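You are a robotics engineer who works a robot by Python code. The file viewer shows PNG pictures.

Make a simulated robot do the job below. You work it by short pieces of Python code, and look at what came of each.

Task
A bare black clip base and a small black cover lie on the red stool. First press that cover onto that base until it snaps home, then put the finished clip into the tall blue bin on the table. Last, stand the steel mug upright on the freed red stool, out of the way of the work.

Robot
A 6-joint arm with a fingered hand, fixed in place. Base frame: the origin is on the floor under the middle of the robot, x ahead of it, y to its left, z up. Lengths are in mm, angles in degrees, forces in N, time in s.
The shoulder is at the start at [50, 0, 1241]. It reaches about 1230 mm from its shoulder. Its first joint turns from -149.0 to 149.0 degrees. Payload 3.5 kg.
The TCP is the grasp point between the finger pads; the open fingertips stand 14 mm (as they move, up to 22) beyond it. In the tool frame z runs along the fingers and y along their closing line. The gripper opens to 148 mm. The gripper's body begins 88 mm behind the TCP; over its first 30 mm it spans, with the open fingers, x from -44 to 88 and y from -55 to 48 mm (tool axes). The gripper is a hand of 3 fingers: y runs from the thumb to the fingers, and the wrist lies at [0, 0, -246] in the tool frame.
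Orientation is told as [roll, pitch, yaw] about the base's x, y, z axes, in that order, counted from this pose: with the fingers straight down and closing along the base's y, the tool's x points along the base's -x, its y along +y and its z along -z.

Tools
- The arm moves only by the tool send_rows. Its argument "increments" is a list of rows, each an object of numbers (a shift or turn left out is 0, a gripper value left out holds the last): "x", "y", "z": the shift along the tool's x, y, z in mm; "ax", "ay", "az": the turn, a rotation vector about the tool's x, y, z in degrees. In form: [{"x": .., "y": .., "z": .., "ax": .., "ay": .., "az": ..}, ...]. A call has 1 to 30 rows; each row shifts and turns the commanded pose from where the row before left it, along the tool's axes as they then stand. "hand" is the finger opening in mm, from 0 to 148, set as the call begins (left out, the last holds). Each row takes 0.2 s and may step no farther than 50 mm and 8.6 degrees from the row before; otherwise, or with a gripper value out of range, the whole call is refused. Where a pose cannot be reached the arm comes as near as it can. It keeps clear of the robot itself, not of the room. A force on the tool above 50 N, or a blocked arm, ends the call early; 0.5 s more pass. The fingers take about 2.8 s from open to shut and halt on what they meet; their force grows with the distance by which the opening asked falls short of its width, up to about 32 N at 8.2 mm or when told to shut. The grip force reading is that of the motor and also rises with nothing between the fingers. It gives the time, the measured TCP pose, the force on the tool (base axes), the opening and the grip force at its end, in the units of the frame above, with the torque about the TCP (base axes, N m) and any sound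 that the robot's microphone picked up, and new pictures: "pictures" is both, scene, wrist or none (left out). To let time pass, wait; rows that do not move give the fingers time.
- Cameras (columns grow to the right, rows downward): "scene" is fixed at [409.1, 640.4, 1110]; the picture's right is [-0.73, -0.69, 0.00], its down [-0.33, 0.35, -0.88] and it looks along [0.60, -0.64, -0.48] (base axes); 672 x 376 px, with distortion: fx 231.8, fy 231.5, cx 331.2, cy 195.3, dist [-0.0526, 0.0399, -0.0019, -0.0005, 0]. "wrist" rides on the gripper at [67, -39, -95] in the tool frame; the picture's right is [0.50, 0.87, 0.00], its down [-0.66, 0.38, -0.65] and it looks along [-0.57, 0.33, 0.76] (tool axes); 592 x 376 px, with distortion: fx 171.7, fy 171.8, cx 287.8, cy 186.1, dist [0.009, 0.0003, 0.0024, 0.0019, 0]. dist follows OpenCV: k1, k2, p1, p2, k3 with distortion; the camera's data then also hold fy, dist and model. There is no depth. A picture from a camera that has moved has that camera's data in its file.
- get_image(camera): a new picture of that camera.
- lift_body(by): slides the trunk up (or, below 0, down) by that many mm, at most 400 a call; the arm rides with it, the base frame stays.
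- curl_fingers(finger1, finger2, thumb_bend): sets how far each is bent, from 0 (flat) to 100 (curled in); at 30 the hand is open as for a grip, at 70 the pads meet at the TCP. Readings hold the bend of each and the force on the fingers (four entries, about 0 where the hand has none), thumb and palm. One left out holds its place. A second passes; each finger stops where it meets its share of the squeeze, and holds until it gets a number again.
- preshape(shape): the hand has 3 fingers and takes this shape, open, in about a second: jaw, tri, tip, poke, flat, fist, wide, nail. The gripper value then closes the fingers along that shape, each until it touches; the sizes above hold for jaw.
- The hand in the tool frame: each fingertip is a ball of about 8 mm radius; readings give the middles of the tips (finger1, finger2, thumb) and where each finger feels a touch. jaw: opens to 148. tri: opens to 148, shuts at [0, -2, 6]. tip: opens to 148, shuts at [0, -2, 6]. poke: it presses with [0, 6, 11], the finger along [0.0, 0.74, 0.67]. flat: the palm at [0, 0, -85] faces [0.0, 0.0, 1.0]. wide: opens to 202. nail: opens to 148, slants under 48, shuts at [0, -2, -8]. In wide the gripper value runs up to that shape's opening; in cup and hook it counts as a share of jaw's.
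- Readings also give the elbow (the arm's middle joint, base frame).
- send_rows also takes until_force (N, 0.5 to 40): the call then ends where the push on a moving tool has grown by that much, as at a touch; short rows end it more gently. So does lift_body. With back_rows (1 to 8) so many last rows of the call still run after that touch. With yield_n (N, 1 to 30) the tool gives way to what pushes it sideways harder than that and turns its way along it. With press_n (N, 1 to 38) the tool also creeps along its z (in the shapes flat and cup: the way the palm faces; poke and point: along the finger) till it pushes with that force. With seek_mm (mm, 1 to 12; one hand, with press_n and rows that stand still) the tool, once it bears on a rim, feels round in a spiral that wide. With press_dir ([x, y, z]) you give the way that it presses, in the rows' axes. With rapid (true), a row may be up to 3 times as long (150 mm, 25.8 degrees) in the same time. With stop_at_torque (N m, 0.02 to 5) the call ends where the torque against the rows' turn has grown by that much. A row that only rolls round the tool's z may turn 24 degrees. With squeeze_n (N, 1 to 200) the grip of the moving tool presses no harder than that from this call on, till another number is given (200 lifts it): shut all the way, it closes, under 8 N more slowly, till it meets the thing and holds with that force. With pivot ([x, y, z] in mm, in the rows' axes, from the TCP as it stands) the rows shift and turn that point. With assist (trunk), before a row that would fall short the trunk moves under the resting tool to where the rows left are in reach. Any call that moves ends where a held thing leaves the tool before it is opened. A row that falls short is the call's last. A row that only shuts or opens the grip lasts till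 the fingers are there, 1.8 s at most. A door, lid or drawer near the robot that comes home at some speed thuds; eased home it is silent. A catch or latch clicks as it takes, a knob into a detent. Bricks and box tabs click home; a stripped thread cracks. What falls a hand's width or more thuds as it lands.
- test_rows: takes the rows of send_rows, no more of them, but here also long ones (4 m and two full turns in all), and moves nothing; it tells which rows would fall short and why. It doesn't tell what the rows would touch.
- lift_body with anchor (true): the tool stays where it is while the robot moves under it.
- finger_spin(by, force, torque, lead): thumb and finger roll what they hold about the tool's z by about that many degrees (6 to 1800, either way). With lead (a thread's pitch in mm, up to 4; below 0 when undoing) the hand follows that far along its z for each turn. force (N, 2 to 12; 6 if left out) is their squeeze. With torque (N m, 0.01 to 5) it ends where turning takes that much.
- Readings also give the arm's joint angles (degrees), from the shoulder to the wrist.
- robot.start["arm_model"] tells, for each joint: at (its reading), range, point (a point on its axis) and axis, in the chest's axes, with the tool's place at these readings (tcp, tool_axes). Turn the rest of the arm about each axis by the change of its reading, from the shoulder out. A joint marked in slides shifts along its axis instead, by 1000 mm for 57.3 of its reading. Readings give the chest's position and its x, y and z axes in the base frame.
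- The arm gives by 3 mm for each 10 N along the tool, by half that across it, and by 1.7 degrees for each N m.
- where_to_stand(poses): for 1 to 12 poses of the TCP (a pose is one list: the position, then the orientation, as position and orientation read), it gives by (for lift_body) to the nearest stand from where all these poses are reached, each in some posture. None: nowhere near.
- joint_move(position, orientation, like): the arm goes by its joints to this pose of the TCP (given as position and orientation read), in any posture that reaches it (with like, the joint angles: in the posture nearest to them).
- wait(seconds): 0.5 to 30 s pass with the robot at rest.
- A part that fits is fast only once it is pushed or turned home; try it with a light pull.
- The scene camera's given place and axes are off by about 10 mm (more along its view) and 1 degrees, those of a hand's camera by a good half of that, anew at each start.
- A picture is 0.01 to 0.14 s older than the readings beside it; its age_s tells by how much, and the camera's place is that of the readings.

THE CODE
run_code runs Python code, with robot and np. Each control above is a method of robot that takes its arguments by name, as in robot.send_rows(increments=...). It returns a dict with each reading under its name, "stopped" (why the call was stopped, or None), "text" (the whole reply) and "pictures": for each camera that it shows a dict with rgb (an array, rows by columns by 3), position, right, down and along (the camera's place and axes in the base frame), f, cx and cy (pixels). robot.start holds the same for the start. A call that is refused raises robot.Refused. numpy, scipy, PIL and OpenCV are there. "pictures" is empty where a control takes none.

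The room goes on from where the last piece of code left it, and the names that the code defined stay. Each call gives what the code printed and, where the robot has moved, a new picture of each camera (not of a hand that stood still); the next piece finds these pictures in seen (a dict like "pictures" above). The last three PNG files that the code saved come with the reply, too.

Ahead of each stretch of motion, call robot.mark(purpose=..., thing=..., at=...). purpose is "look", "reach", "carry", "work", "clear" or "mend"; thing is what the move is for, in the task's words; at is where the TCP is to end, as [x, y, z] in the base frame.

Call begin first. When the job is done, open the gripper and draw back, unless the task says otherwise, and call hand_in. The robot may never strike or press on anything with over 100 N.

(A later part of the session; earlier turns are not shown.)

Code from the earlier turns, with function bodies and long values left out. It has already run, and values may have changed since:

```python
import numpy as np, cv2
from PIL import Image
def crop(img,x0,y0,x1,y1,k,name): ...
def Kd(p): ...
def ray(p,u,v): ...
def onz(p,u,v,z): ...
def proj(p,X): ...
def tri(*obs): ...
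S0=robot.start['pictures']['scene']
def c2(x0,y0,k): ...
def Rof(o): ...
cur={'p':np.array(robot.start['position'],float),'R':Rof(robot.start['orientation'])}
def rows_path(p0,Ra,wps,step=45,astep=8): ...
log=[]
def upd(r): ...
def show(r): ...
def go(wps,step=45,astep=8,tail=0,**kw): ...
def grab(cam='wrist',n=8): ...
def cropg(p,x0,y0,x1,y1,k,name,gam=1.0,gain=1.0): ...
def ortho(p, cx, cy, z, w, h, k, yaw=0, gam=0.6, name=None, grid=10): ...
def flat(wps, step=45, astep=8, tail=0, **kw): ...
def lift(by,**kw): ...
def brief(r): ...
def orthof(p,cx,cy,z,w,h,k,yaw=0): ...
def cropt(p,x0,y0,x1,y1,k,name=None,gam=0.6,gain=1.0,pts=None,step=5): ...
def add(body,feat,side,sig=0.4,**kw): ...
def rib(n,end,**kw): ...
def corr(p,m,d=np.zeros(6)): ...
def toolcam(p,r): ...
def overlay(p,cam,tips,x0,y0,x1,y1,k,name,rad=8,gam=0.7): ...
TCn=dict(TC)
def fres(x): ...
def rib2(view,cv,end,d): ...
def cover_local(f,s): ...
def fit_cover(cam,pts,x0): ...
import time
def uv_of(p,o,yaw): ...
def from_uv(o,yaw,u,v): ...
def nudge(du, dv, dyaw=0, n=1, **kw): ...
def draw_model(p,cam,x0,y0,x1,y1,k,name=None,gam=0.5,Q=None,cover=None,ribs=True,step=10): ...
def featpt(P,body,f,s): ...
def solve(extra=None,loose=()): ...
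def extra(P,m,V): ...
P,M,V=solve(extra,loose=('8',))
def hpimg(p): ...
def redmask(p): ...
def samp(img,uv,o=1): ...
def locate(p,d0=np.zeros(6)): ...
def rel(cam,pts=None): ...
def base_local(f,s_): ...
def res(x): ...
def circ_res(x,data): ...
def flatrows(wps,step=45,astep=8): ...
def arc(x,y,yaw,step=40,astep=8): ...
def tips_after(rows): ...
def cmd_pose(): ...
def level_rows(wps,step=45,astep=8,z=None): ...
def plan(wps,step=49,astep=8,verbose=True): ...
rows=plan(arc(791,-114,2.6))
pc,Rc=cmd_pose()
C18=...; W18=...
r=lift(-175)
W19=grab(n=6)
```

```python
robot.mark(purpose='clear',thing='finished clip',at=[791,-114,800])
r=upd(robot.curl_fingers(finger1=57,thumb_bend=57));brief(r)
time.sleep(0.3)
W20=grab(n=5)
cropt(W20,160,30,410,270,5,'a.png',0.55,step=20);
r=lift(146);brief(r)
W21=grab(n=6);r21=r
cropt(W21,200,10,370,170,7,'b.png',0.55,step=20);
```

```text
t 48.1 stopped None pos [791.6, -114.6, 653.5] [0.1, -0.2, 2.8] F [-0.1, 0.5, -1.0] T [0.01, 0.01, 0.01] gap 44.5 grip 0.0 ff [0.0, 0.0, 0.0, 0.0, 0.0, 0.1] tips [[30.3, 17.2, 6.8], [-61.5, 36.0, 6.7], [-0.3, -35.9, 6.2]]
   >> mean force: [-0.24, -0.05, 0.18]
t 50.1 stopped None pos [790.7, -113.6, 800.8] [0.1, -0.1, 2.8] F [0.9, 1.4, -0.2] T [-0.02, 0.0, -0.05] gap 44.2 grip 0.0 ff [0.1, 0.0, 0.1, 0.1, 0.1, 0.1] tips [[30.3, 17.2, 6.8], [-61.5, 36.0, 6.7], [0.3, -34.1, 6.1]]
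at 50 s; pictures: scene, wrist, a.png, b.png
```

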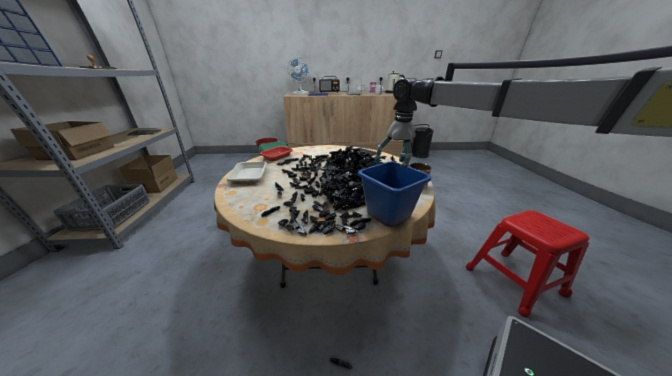

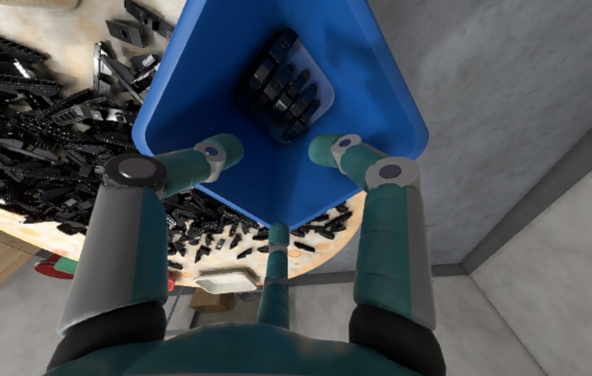

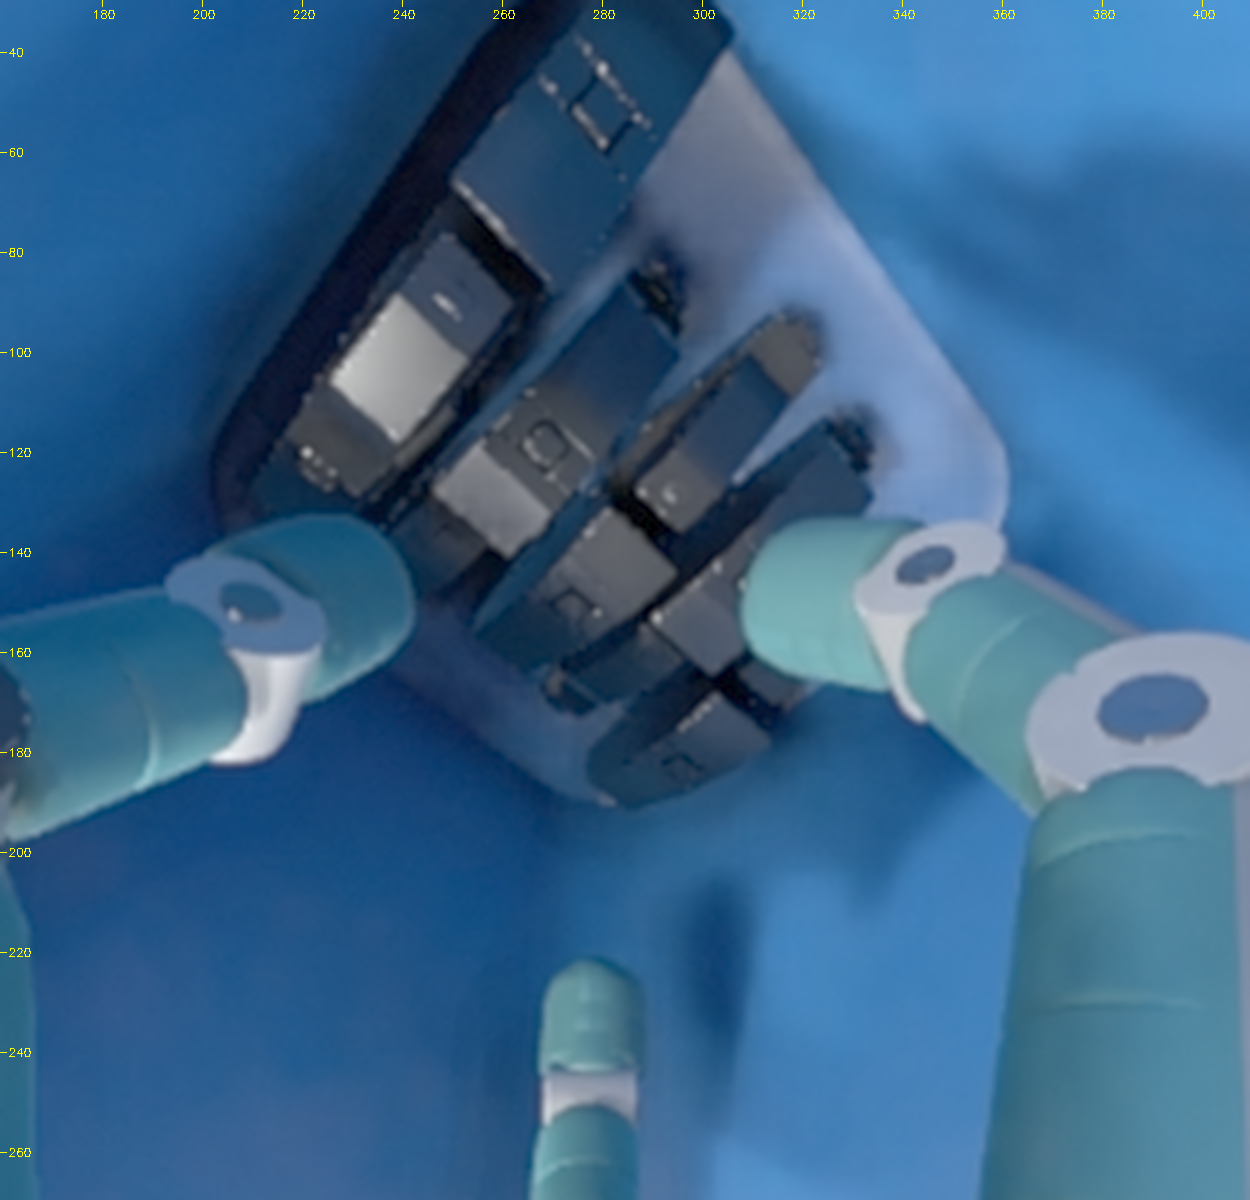

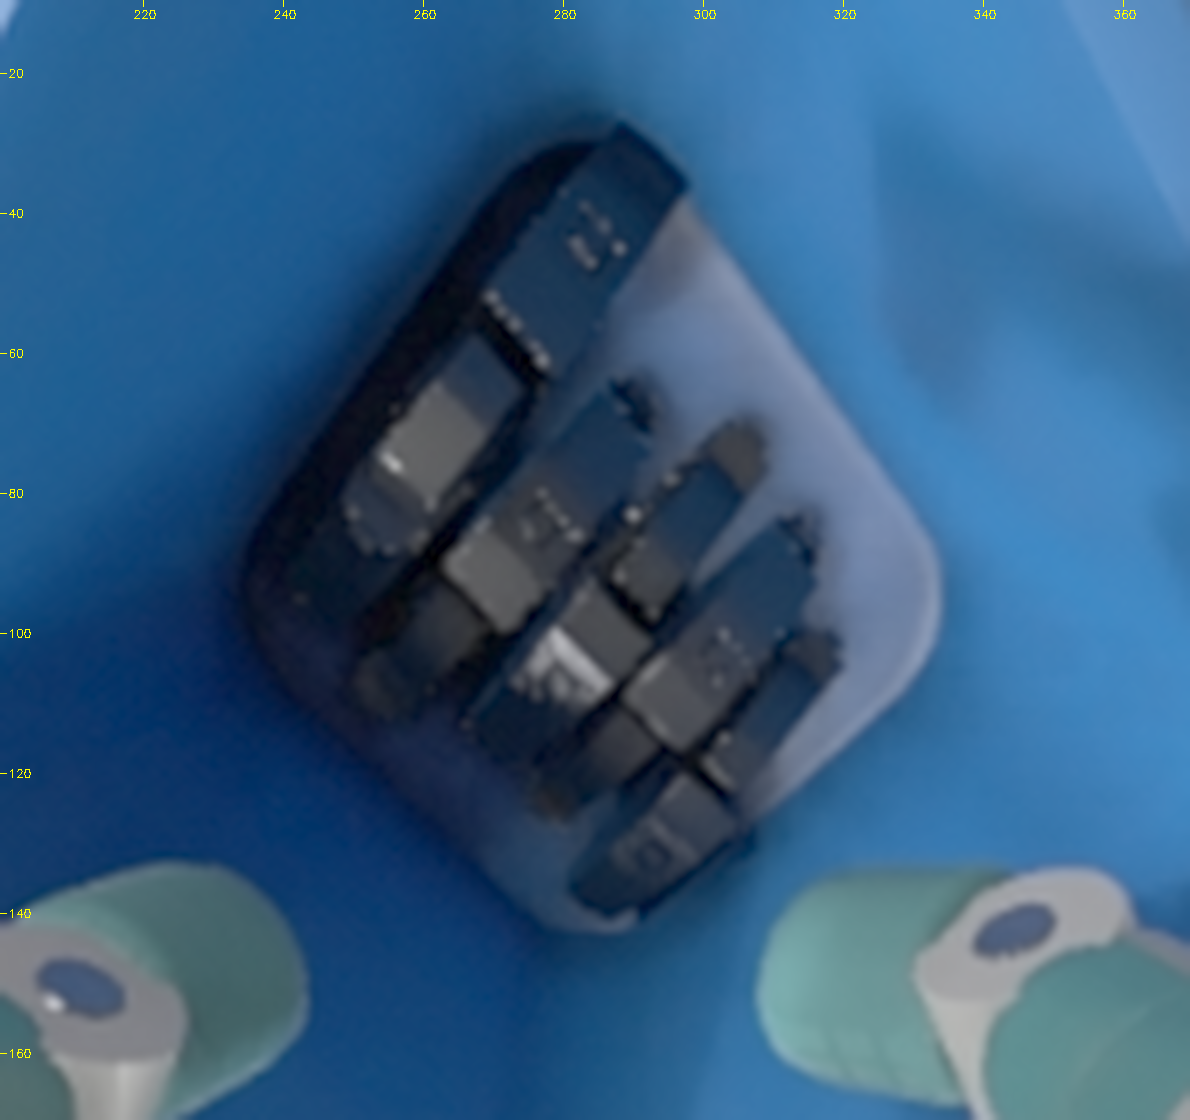

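```python
TCc=corr(TCn,M)
def onplane(u,v,n,d):
    o,r_=ray(TCc,u,v);n=np.array(n,float);return o+r_*(d-o@n)/(r_@n)
print('thumb open',onplane(130,116,[1,0,0],10),onplane(107,166,[1,0,0],13))
print('thumb 57',onplane(213.5,151.5,[1,0,0],10),onplane(140,167,[1,0,0],13))
print(cmd_pose()[0],cur['pm'],cur['r']['chest position'])
rowsA=flatrows([(827,-449,-15)],40)
for i in range(4): print(robot.test_rows(increments=rowsA)['text'][:70].split('\n')[0])
rowsB=flatrows([(827,-449,-15)],25)
for i in range(2): print(robot.test_rows(increments=rowsB)['text'][:70].split('\n')[0])
```

```text
thumb open [ 10.  -77.1 -15.6] [ 13.  -63.4 -48.7]
thumb 57 [ 10.  -40.4 -14.5] [ 13.  -56.8 -44.4]
[ 791.  -113.8  800.5] [ 790.7 -113.6  800.8] [-0.7, 0.7, 1046.8]
every row is in reach
every row is in reach
every row is in reach
every row is in reach
every row is in reach
every row is in reach
at 50 s; pictures: scene, wrist
```

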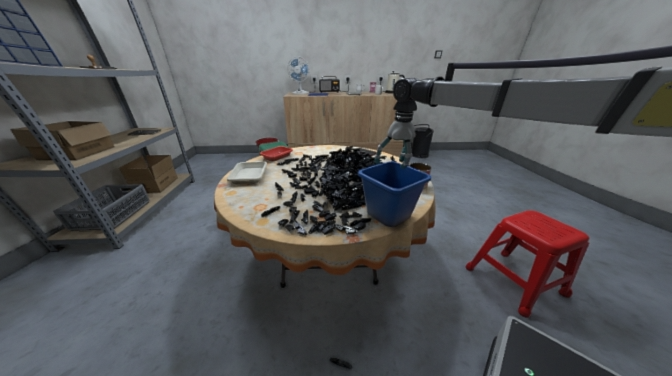

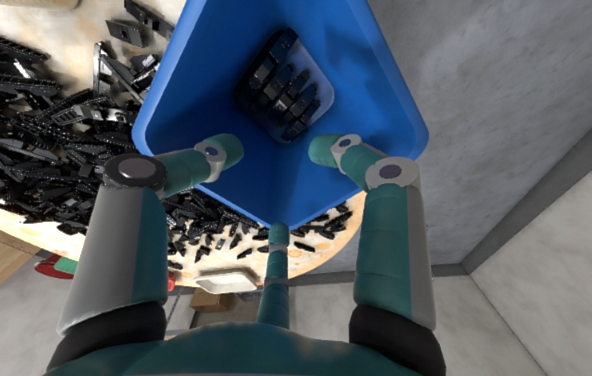

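```python
robot.mark(purpose='reach',thing='steel mug',at=[827,-449,800])
r=upd(robot.send_rows(increments=rowsA,hand=148));brief(r)
W22=grab(n=6);r22=r;C22=corr(W22,M)
cropt(W22,150,0,420,230,5,'a.png',0.8,step=20)
ortho(C22,827,-449,665,280,280,3.5,yaw=0,name='b.png',grid=20,gam=0.8);
```

```text
t 51.4 stopped None pos [803.1, -236.7, 799.8] [0.0, 0.2, -4.0] F [-0.6, -0.2, 0.8] T [0.05, -0.02, -0.01] gap 136.9 grip 0.1 ff [0.1, 0.0, 0.0, 0.0, 0.1, 0.0] tips [[68.9, 39.5, 6.4], [-68.7, 39.5, 5.6], [0.2, -78.9, 6.6]]
   >> out of reach, approached as far as the arm can: row 4 (row 4: the arm can't take that pose from this posture; short by 25.0 mm and 1.0 degrees)
at 52 s; pictures: scene, wrist, a.png, b.png
```

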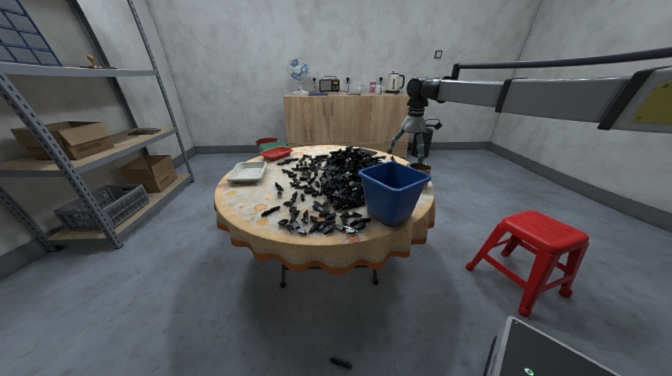

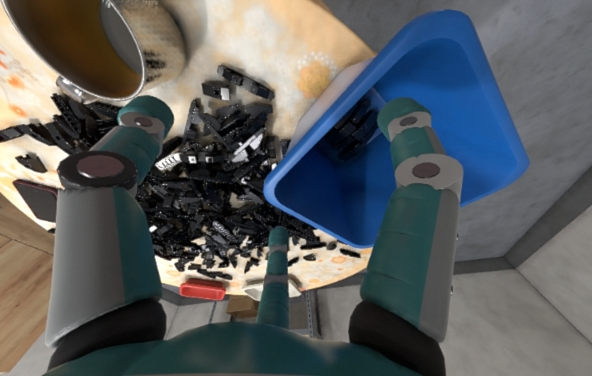

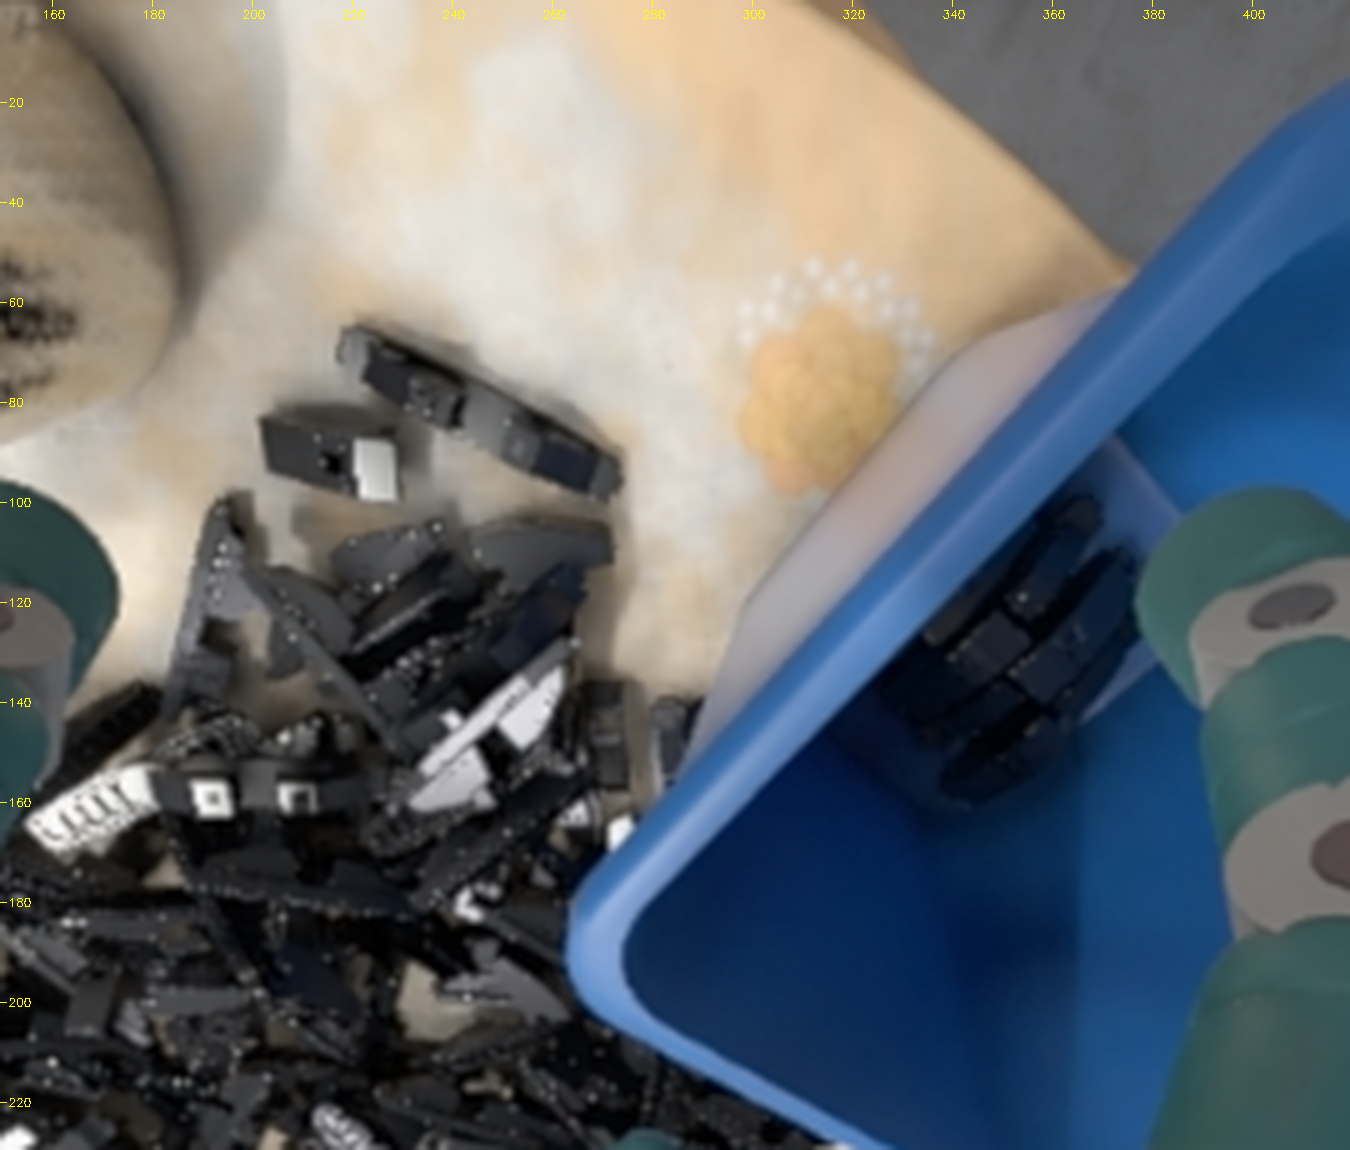

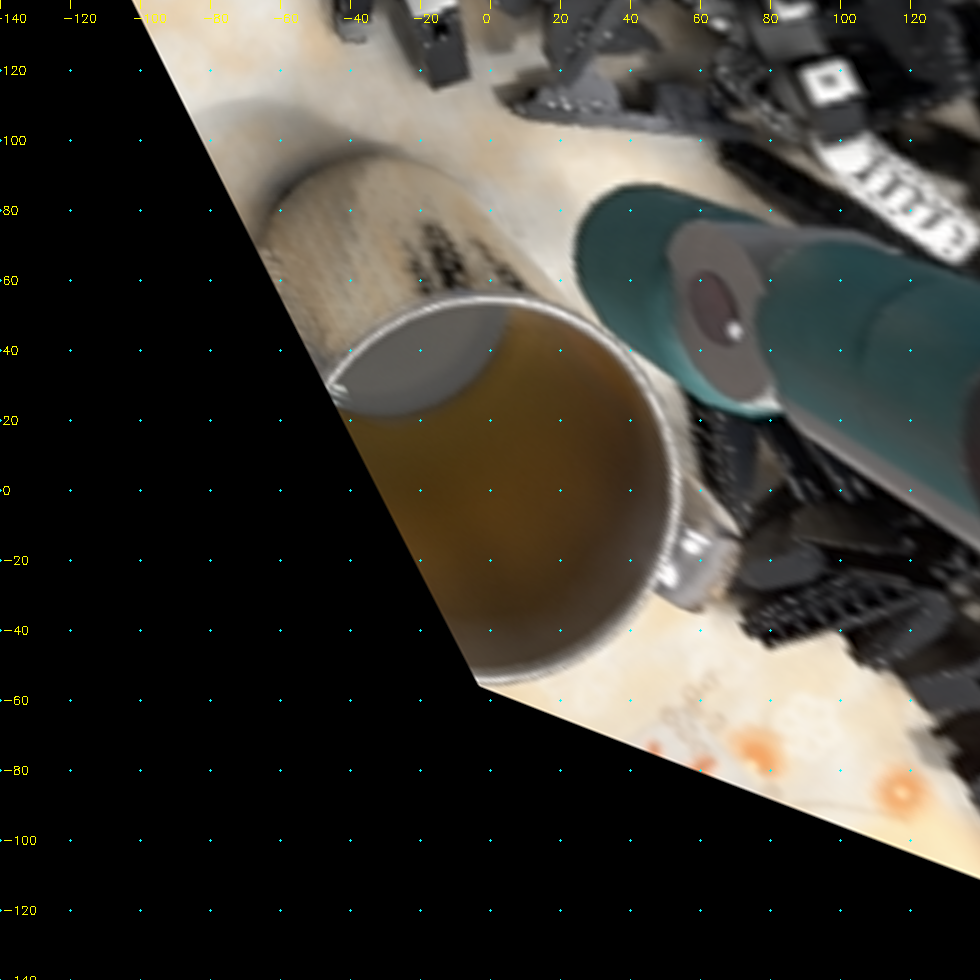

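```python
def jm(x,y,yaw):
    z=cur['r']['chest position'][2]-246.2
    j1=-np.degrees(np.arctan2(y,x-50));sl=4.81+(np.hypot(x-50,y)-608.2)/2*57.3/1000
    return upd(robot.joint_move(position=[float(x),float(y),float(z)],orientation=[0,0,float(yaw)],like=[float(j1),0,float(sl),float(sl),0,-90,float(-(yaw+90+j1))]))
robot.mark(purpose='reach',thing='steel mug',at=[826.7,-448.7,800])
r=jm(826.7,-448.7,-4);brief(r)
W23=grab(n=6);r23=r;C23=corr(W23,M)
ortho(C23,827,-449,665,280,280,3.5,yaw=0,name='b.png',grid=20,gam=0.8);
```

```text
t 53.0 stopped None pos [826.3, -448.2, 799.9] [0.0, 0.2, -3.8] F [-0.9, 0.5, 0.0] T [0.0, 0.0, -0.04] gap 147.9 grip 0.1 ff [0.0, 0.0, 0.1, 0.1, 0.0, 0.1] tips [[71.7, 41.0, 6.7], [-70.3, 40.6, 5.4], [0.1, -81.6, 6.1]]
at 53 s; pictures: scene, wrist, b.png
```

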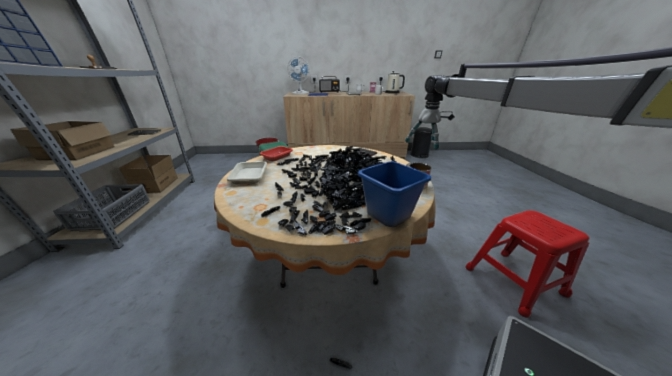

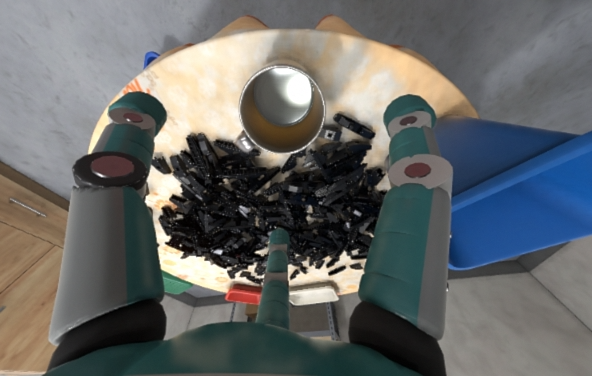

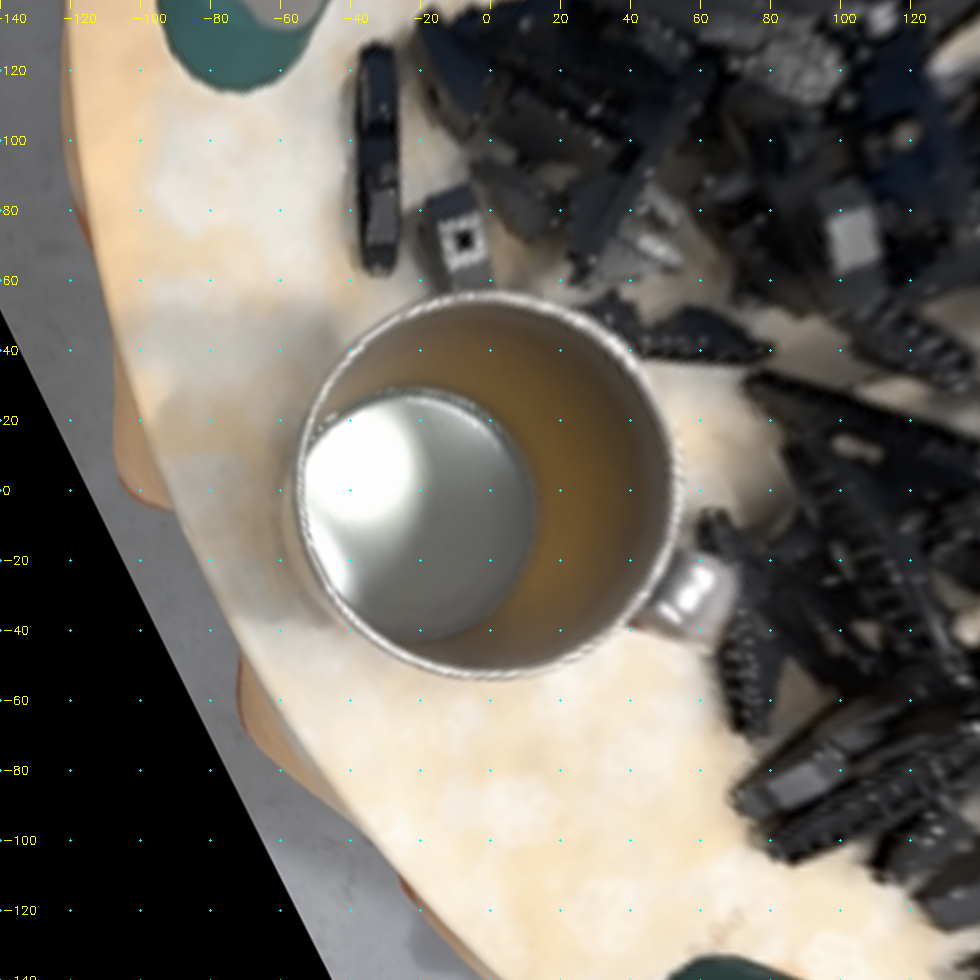

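```python
robot.mark(purpose='reach',thing='steel mug',at=[826.5,-448,644])
r=lift(-156);brief(r)
W24=grab(n=3);cropt(W24,60,0,520,300,3,'a.png',0.8,step=20)
if r['stopped'] is None and max(r['finger forces'])<1:
    r=upd(robot.send_rows(increments=[dict(x=0)]*3,hand=98));brief(r);print(r['bend'])
```

```text
t 55.3 stopped None pos [826.7, -448.9, 644.7] [-0.2, 0.3, -3.9] F [0.8, -0.3, -0.2] T [-0.01, -0.02, 0.01] gap 147.9 grip 0.1 ff [0.0, 0.0, 0.1, 0.0, 0.0, 0.0] tips [[71.7, 41.0, 6.7], [-70.3, 40.6, 5.4], [0.1, -81.6, 6.1]]
t 57.6 stopped None pos [826.7, -448.7, 644.8] [-0.1, 0.3, -3.9] F [0.7, 0.9, 0.1] T [-0.01, 0.0, 0.01] gap 101.1 grip 11.9 ff [6.3, 6.6, 0.1, 0.1, 3.6, 0.0] tips [[49.6, 27.0, 6.6], [-51.5, 27.5, 6.3], [-0.1, -61.2, 6.8]]
   >> mean force: [0.24, 0.21, 0.27]
   >> touch: [[44.3, 24.3, 6.2], [-45.8, 25.2, 6.4], [0.6, -54.1, 6.5]]
[44.0, 43.0, 44.0]
at 58 s; pictures: scene, wrist, a.png
```

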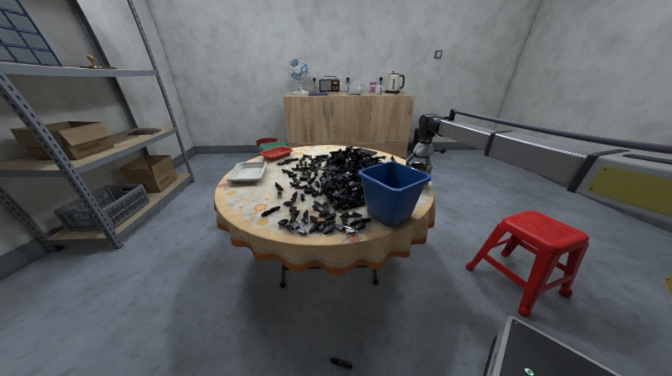

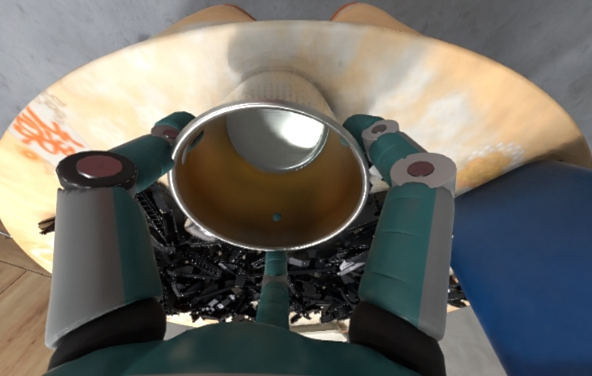

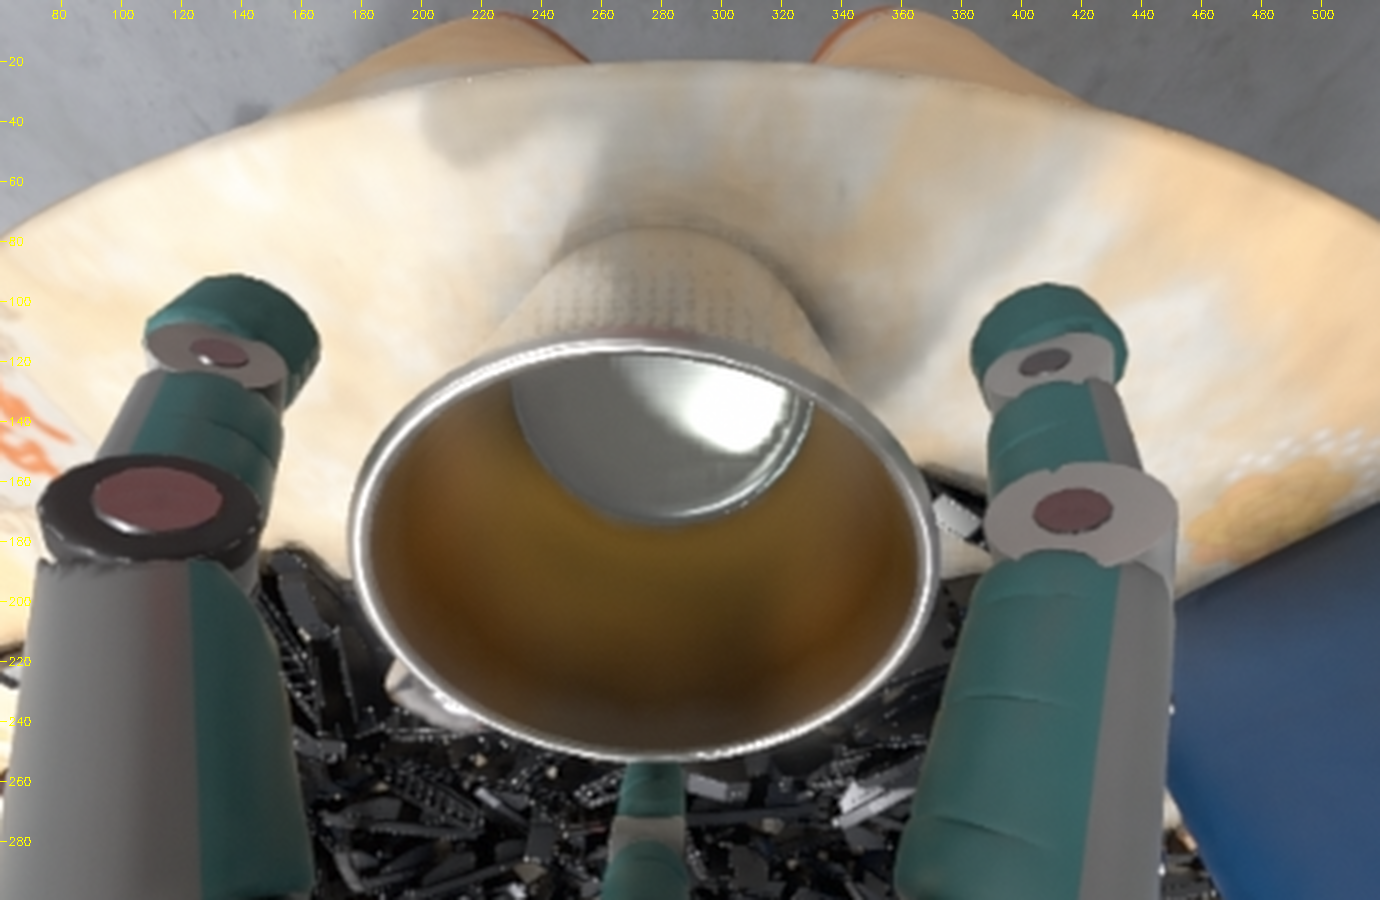

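```python
robot.mark(purpose='carry',thing='steel mug',at=[826.7,-448.7,700])
r=lift(55);brief(r)
W25=grab(n=3);r25=r
```

```text
t 59.0 stopped None pos [826.5, -450.1, 700.8] [-0.2, 0.3, -3.9] F [0.1, 0.3, -1.9] T [0.01, 0.06, 0.01] gap 100.9 grip 12.1 ff [7.7, 7.8, 0.0, 0.0, 6.0, 0.0] tips [[49.6, 27.0, 6.6], [-50.1, 27.2, 6.4], [-0.3, -59.9, 6.5]]
   >> touch: [[44.6, 24.6, 7.0], [-45.8, 25.6, 5.9], [0.8, -53.7, 6.3]]
at 59 s; pictures: scene, wrist
```

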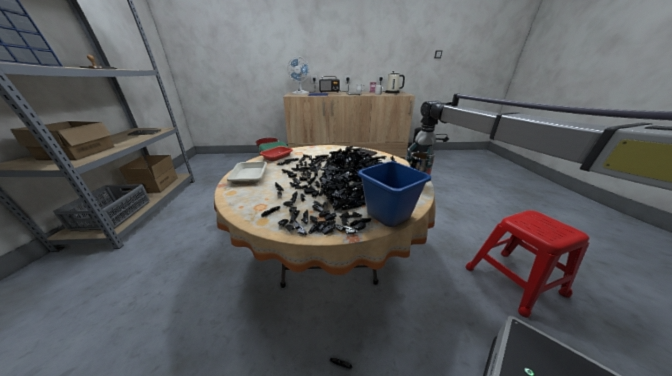

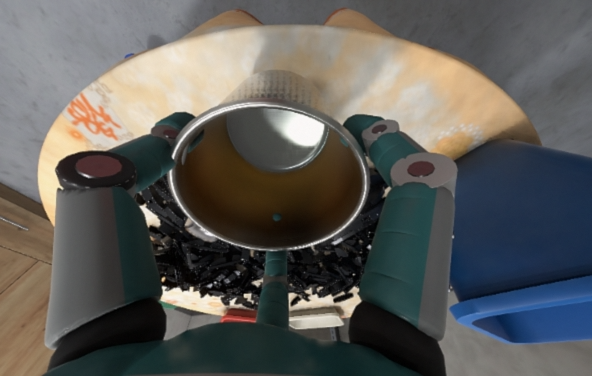

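```python
robot.mark(purpose='carry',thing='steel mug to the red stool',at=[266,-764,483])
r=jm(267,-763,-48);brief(r)
if r['stopped'] is None and min(r['finger forces'][0],r['finger forces'][1])>3:
    r=lift(497-r['position'][2]);brief(r)
W26=grab(n=4);r26=r;C26=corr(W26,M)
S=grab('scene',4);cropg(S,480,140,610,290,7,'a.png',0.8);
```

```text
t 62.3 stopped None pos [266.3, -763.0, 700.2] [-0.1, 0.0, -47.8] F [0.1, 0.4, -2.7] T [0.03, -0.02, 0.01] gap 100.5 grip 10.1 ff [7.7, 7.8, 0.1, 0.1, 7.1, 0.1] tips [[48.5, 26.5, 5.7], [-49.7, 27.5, 6.7], [0.6, -60.4, 7.1]]
   >> touch: [[44.7, 22.7, 6.0], [-46.2, 25.0, 6.8], [-0.5, -54.5, 5.9]]
t 65.2 stopped None pos [268.6, -762.7, 496.8] [-0.2, 0.0, -47.8] F [0.2, -0.2, -1.8] T [0.01, -0.02, 0.0] gap 100.0 grip 9.0 ff [6.5, 6.4, 0.1, 0.1, 6.7, 0.1] tips [[48.5, 26.5, 5.7], [-49.7, 27.5, 6.7], [-0.4, -61.4, 5.6]]
   >> touch: [[45.2, 22.3, 5.5], [-46.0, 22.9, 6.1], [0.8, -55.7, 6.2]]
at 65 s; pictures: scene, wrist, a.png
```

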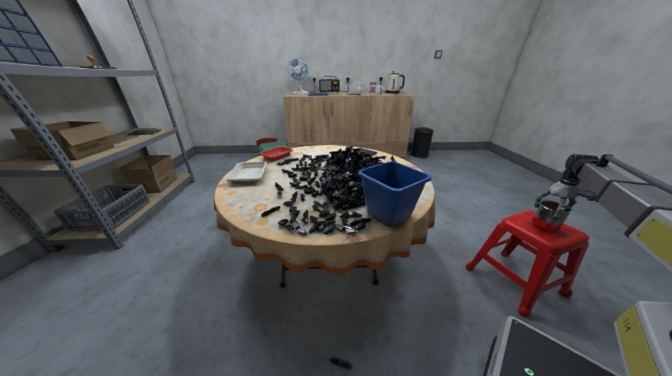

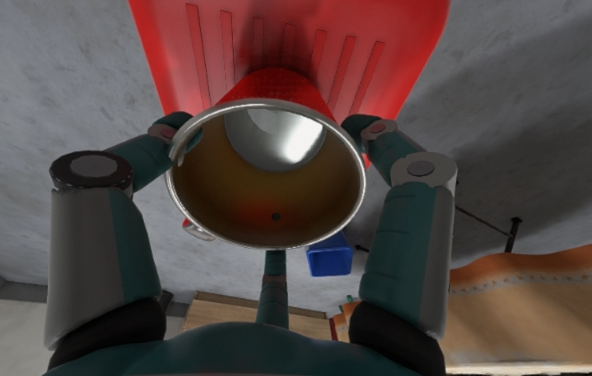

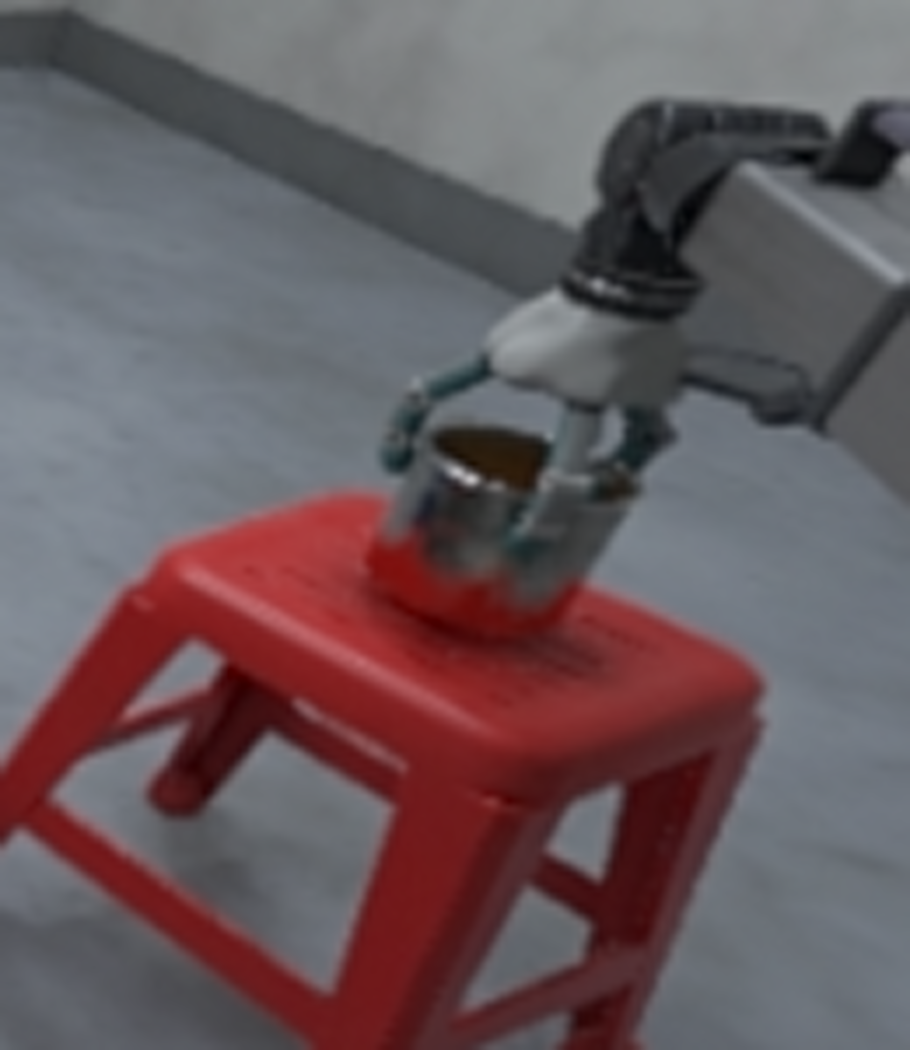

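```python
robot.mark(purpose='carry',thing='steel mug onto the red stool',at=[267,-763,483])
r=lift(-22,until_force=3);brief(r)
```

```text
t 66.8 stopped the force on the tool changed by as much as was asked; the commanded pose is now the measured one pos [267.5, -762.2, 484.3] [-0.1, 0.0, -47.8] F [0.3, -0.8, -2.8] T [0.01, 0.0, -0.01] gap 100.6 grip 8.8 ff [6.1, 6.2, 0.0, 0.1, 7.0, 0.0] tips [[51.0, 25.2, 6.8], [-49.6, 25.5, 6.2], [0.2, -62.4, 6.1]]
   >> touch: [[44.6, 21.0, 5.7], [-45.3, 22.5, 5.9], [1.1, -56.9, -14.8]]
   >> stopped: the force on the tool changed by as much as was asked; the commanded pose is now the measured one
at 67 s; pictures: scene, wrist
```

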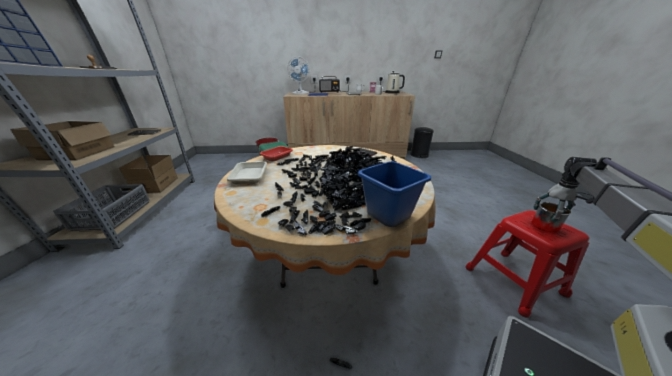

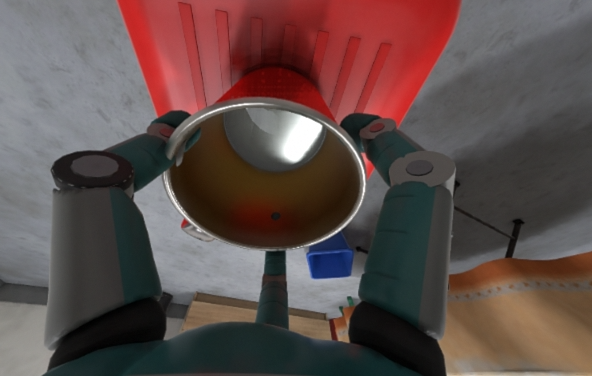

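```python
r=lift(-2);brief(r)
if r['force'][2]>-1.0:
    robot.mark(purpose='clear',thing='steel mug',at=[267,-763,660])
    r=upd(robot.send_rows(increments=[dict(x=0)],hand=148));brief(r)
    if r['finger_gap']>140 and max(r['finger forces'])<1:
        r=lift(180);brief(r)
```

```text
t 67.7 stopped None pos [267.1, -763.1, 483.4] [-0.1, 0.0, -47.8] F [0.7, 0.1, 0.5] T [0.04, -0.07, -0.01] gap 100.2 grip 8.1 ff [4.8, 5.0, 0.0, 0.1, 5.9, 0.1] tips [[49.6, 24.7, 6.2], [-49.6, 25.5, 6.2], [0.0, -62.6, 5.5]]
   >> touch: [[45.9, 20.9, 6.1], [-46.2, 21.9, 5.8], [1.2, -57.3, -15.6]]
t 69.5 stopped None pos [266.9, -763.6, 481.4] [-0.2, 0.0, -47.8] F [0.3, 0.3, -0.6] T [0.0, -0.02, -0.03] gap 147.6 grip 0.2 ff [0.0, 0.1, 0.0, 0.1, 0.0, 0.0] tips [[70.8, 41.5, 5.9], [-71.9, 39.6, 5.8], [0.2, -81.4, 5.5]]
   >> mean force: [-0.05, 0.18, 0.6]
t 72.1 stopped None pos [266.5, -762.3, 661.7] [-0.2, 0.0, -47.8] F [0.2, 0.0, -0.2] T [0.01, -0.01, 0.01] gap 147.7 grip 0.1 ff [0.0, 0.0, 0.1, 0.0, 0.0, 0.1] tips [[70.8, 41.5, 5.9], [-70.1, 40.5, 6.4], [0.2, -81.4, 5.5]]
at 72 s; pictures: scene, wrist
```

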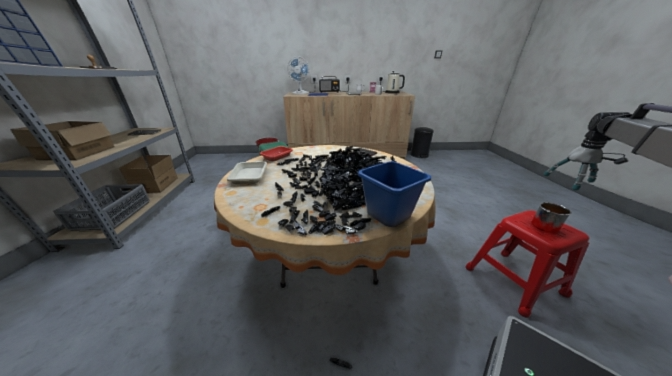

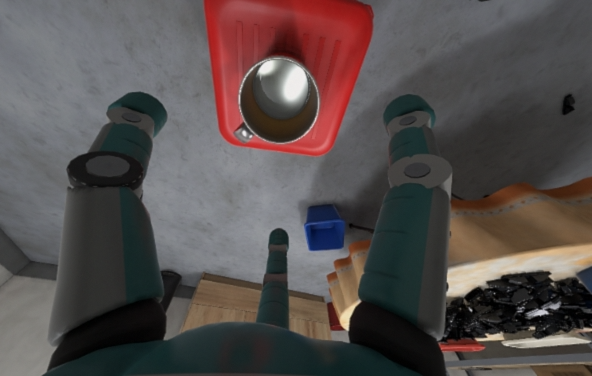

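```python
S=grab('scene',6);Wf=grab(n=4)
a=np.asarray(S0['rgb'],float);b=S['rgb']*a.mean()/S['rgb'].mean()
d=np.clip(np.abs(cv2.GaussianBlur(a-b,(0,0),0.8)).max(2)*5,0,255).astype(np.uint8)
Image.fromarray(d).resize((1344,752)).save('a.png')
ortho(corr(Wf,M),266,-764,503,330,330,3,yaw=-26,name='b.png',grid=20,gam=0.8);
print([l for q in log for l in q['text'].split('\n') if 'heard' in l])
```

```text
['heard: snap']
at 72 s; pictures: a.png, b.png
```

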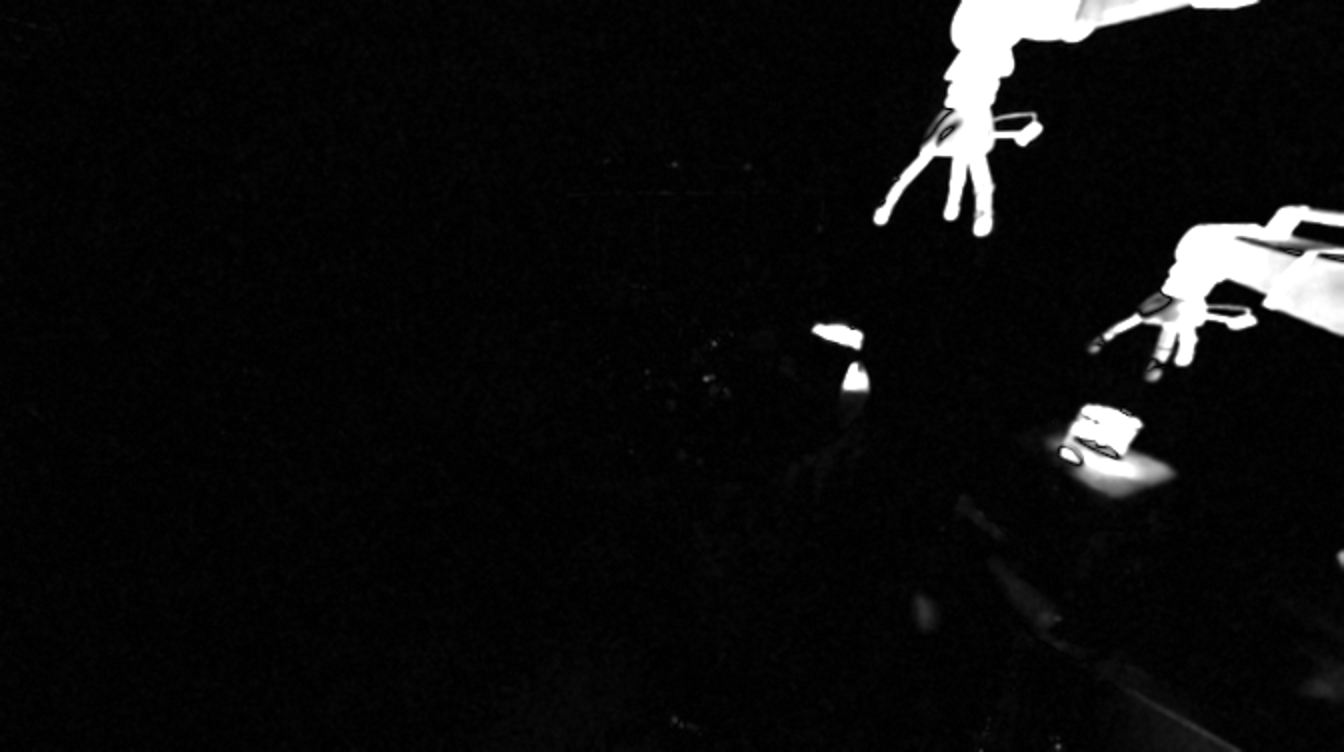

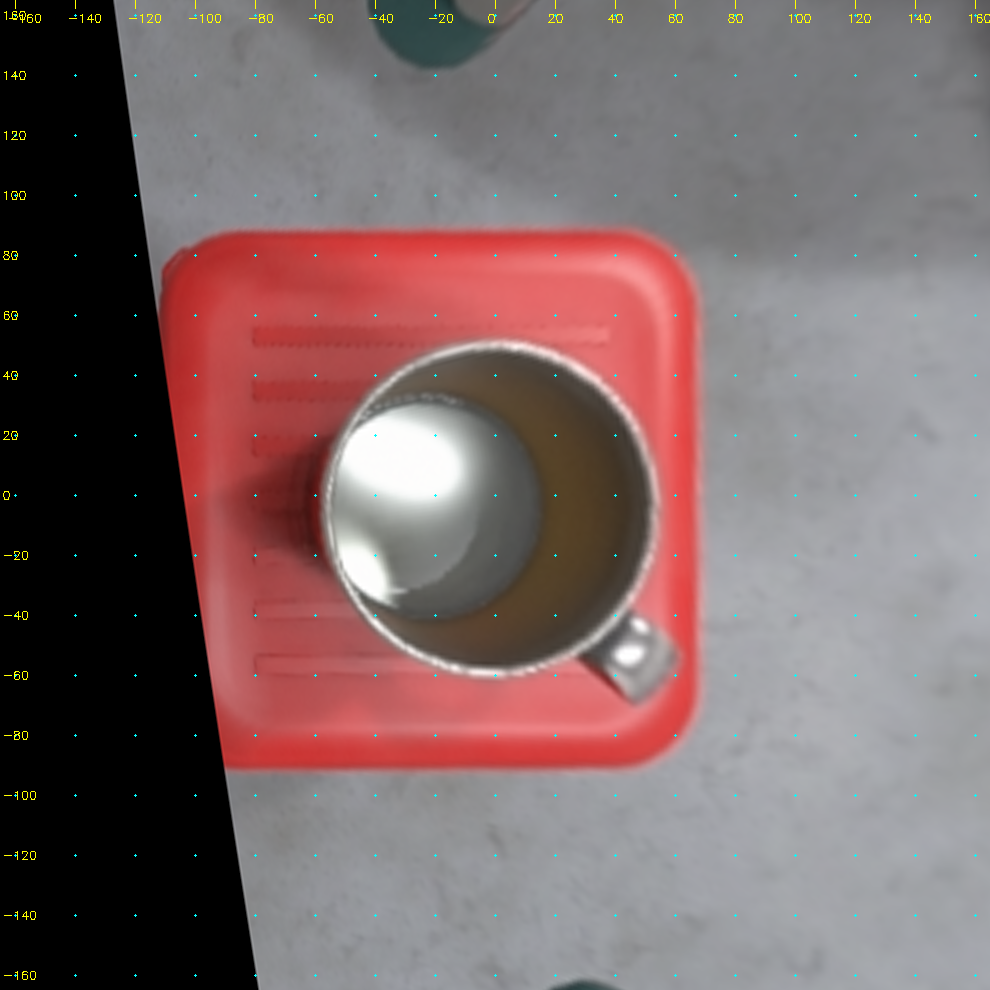

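Request:
hand_in()

```text
Handed in.
```

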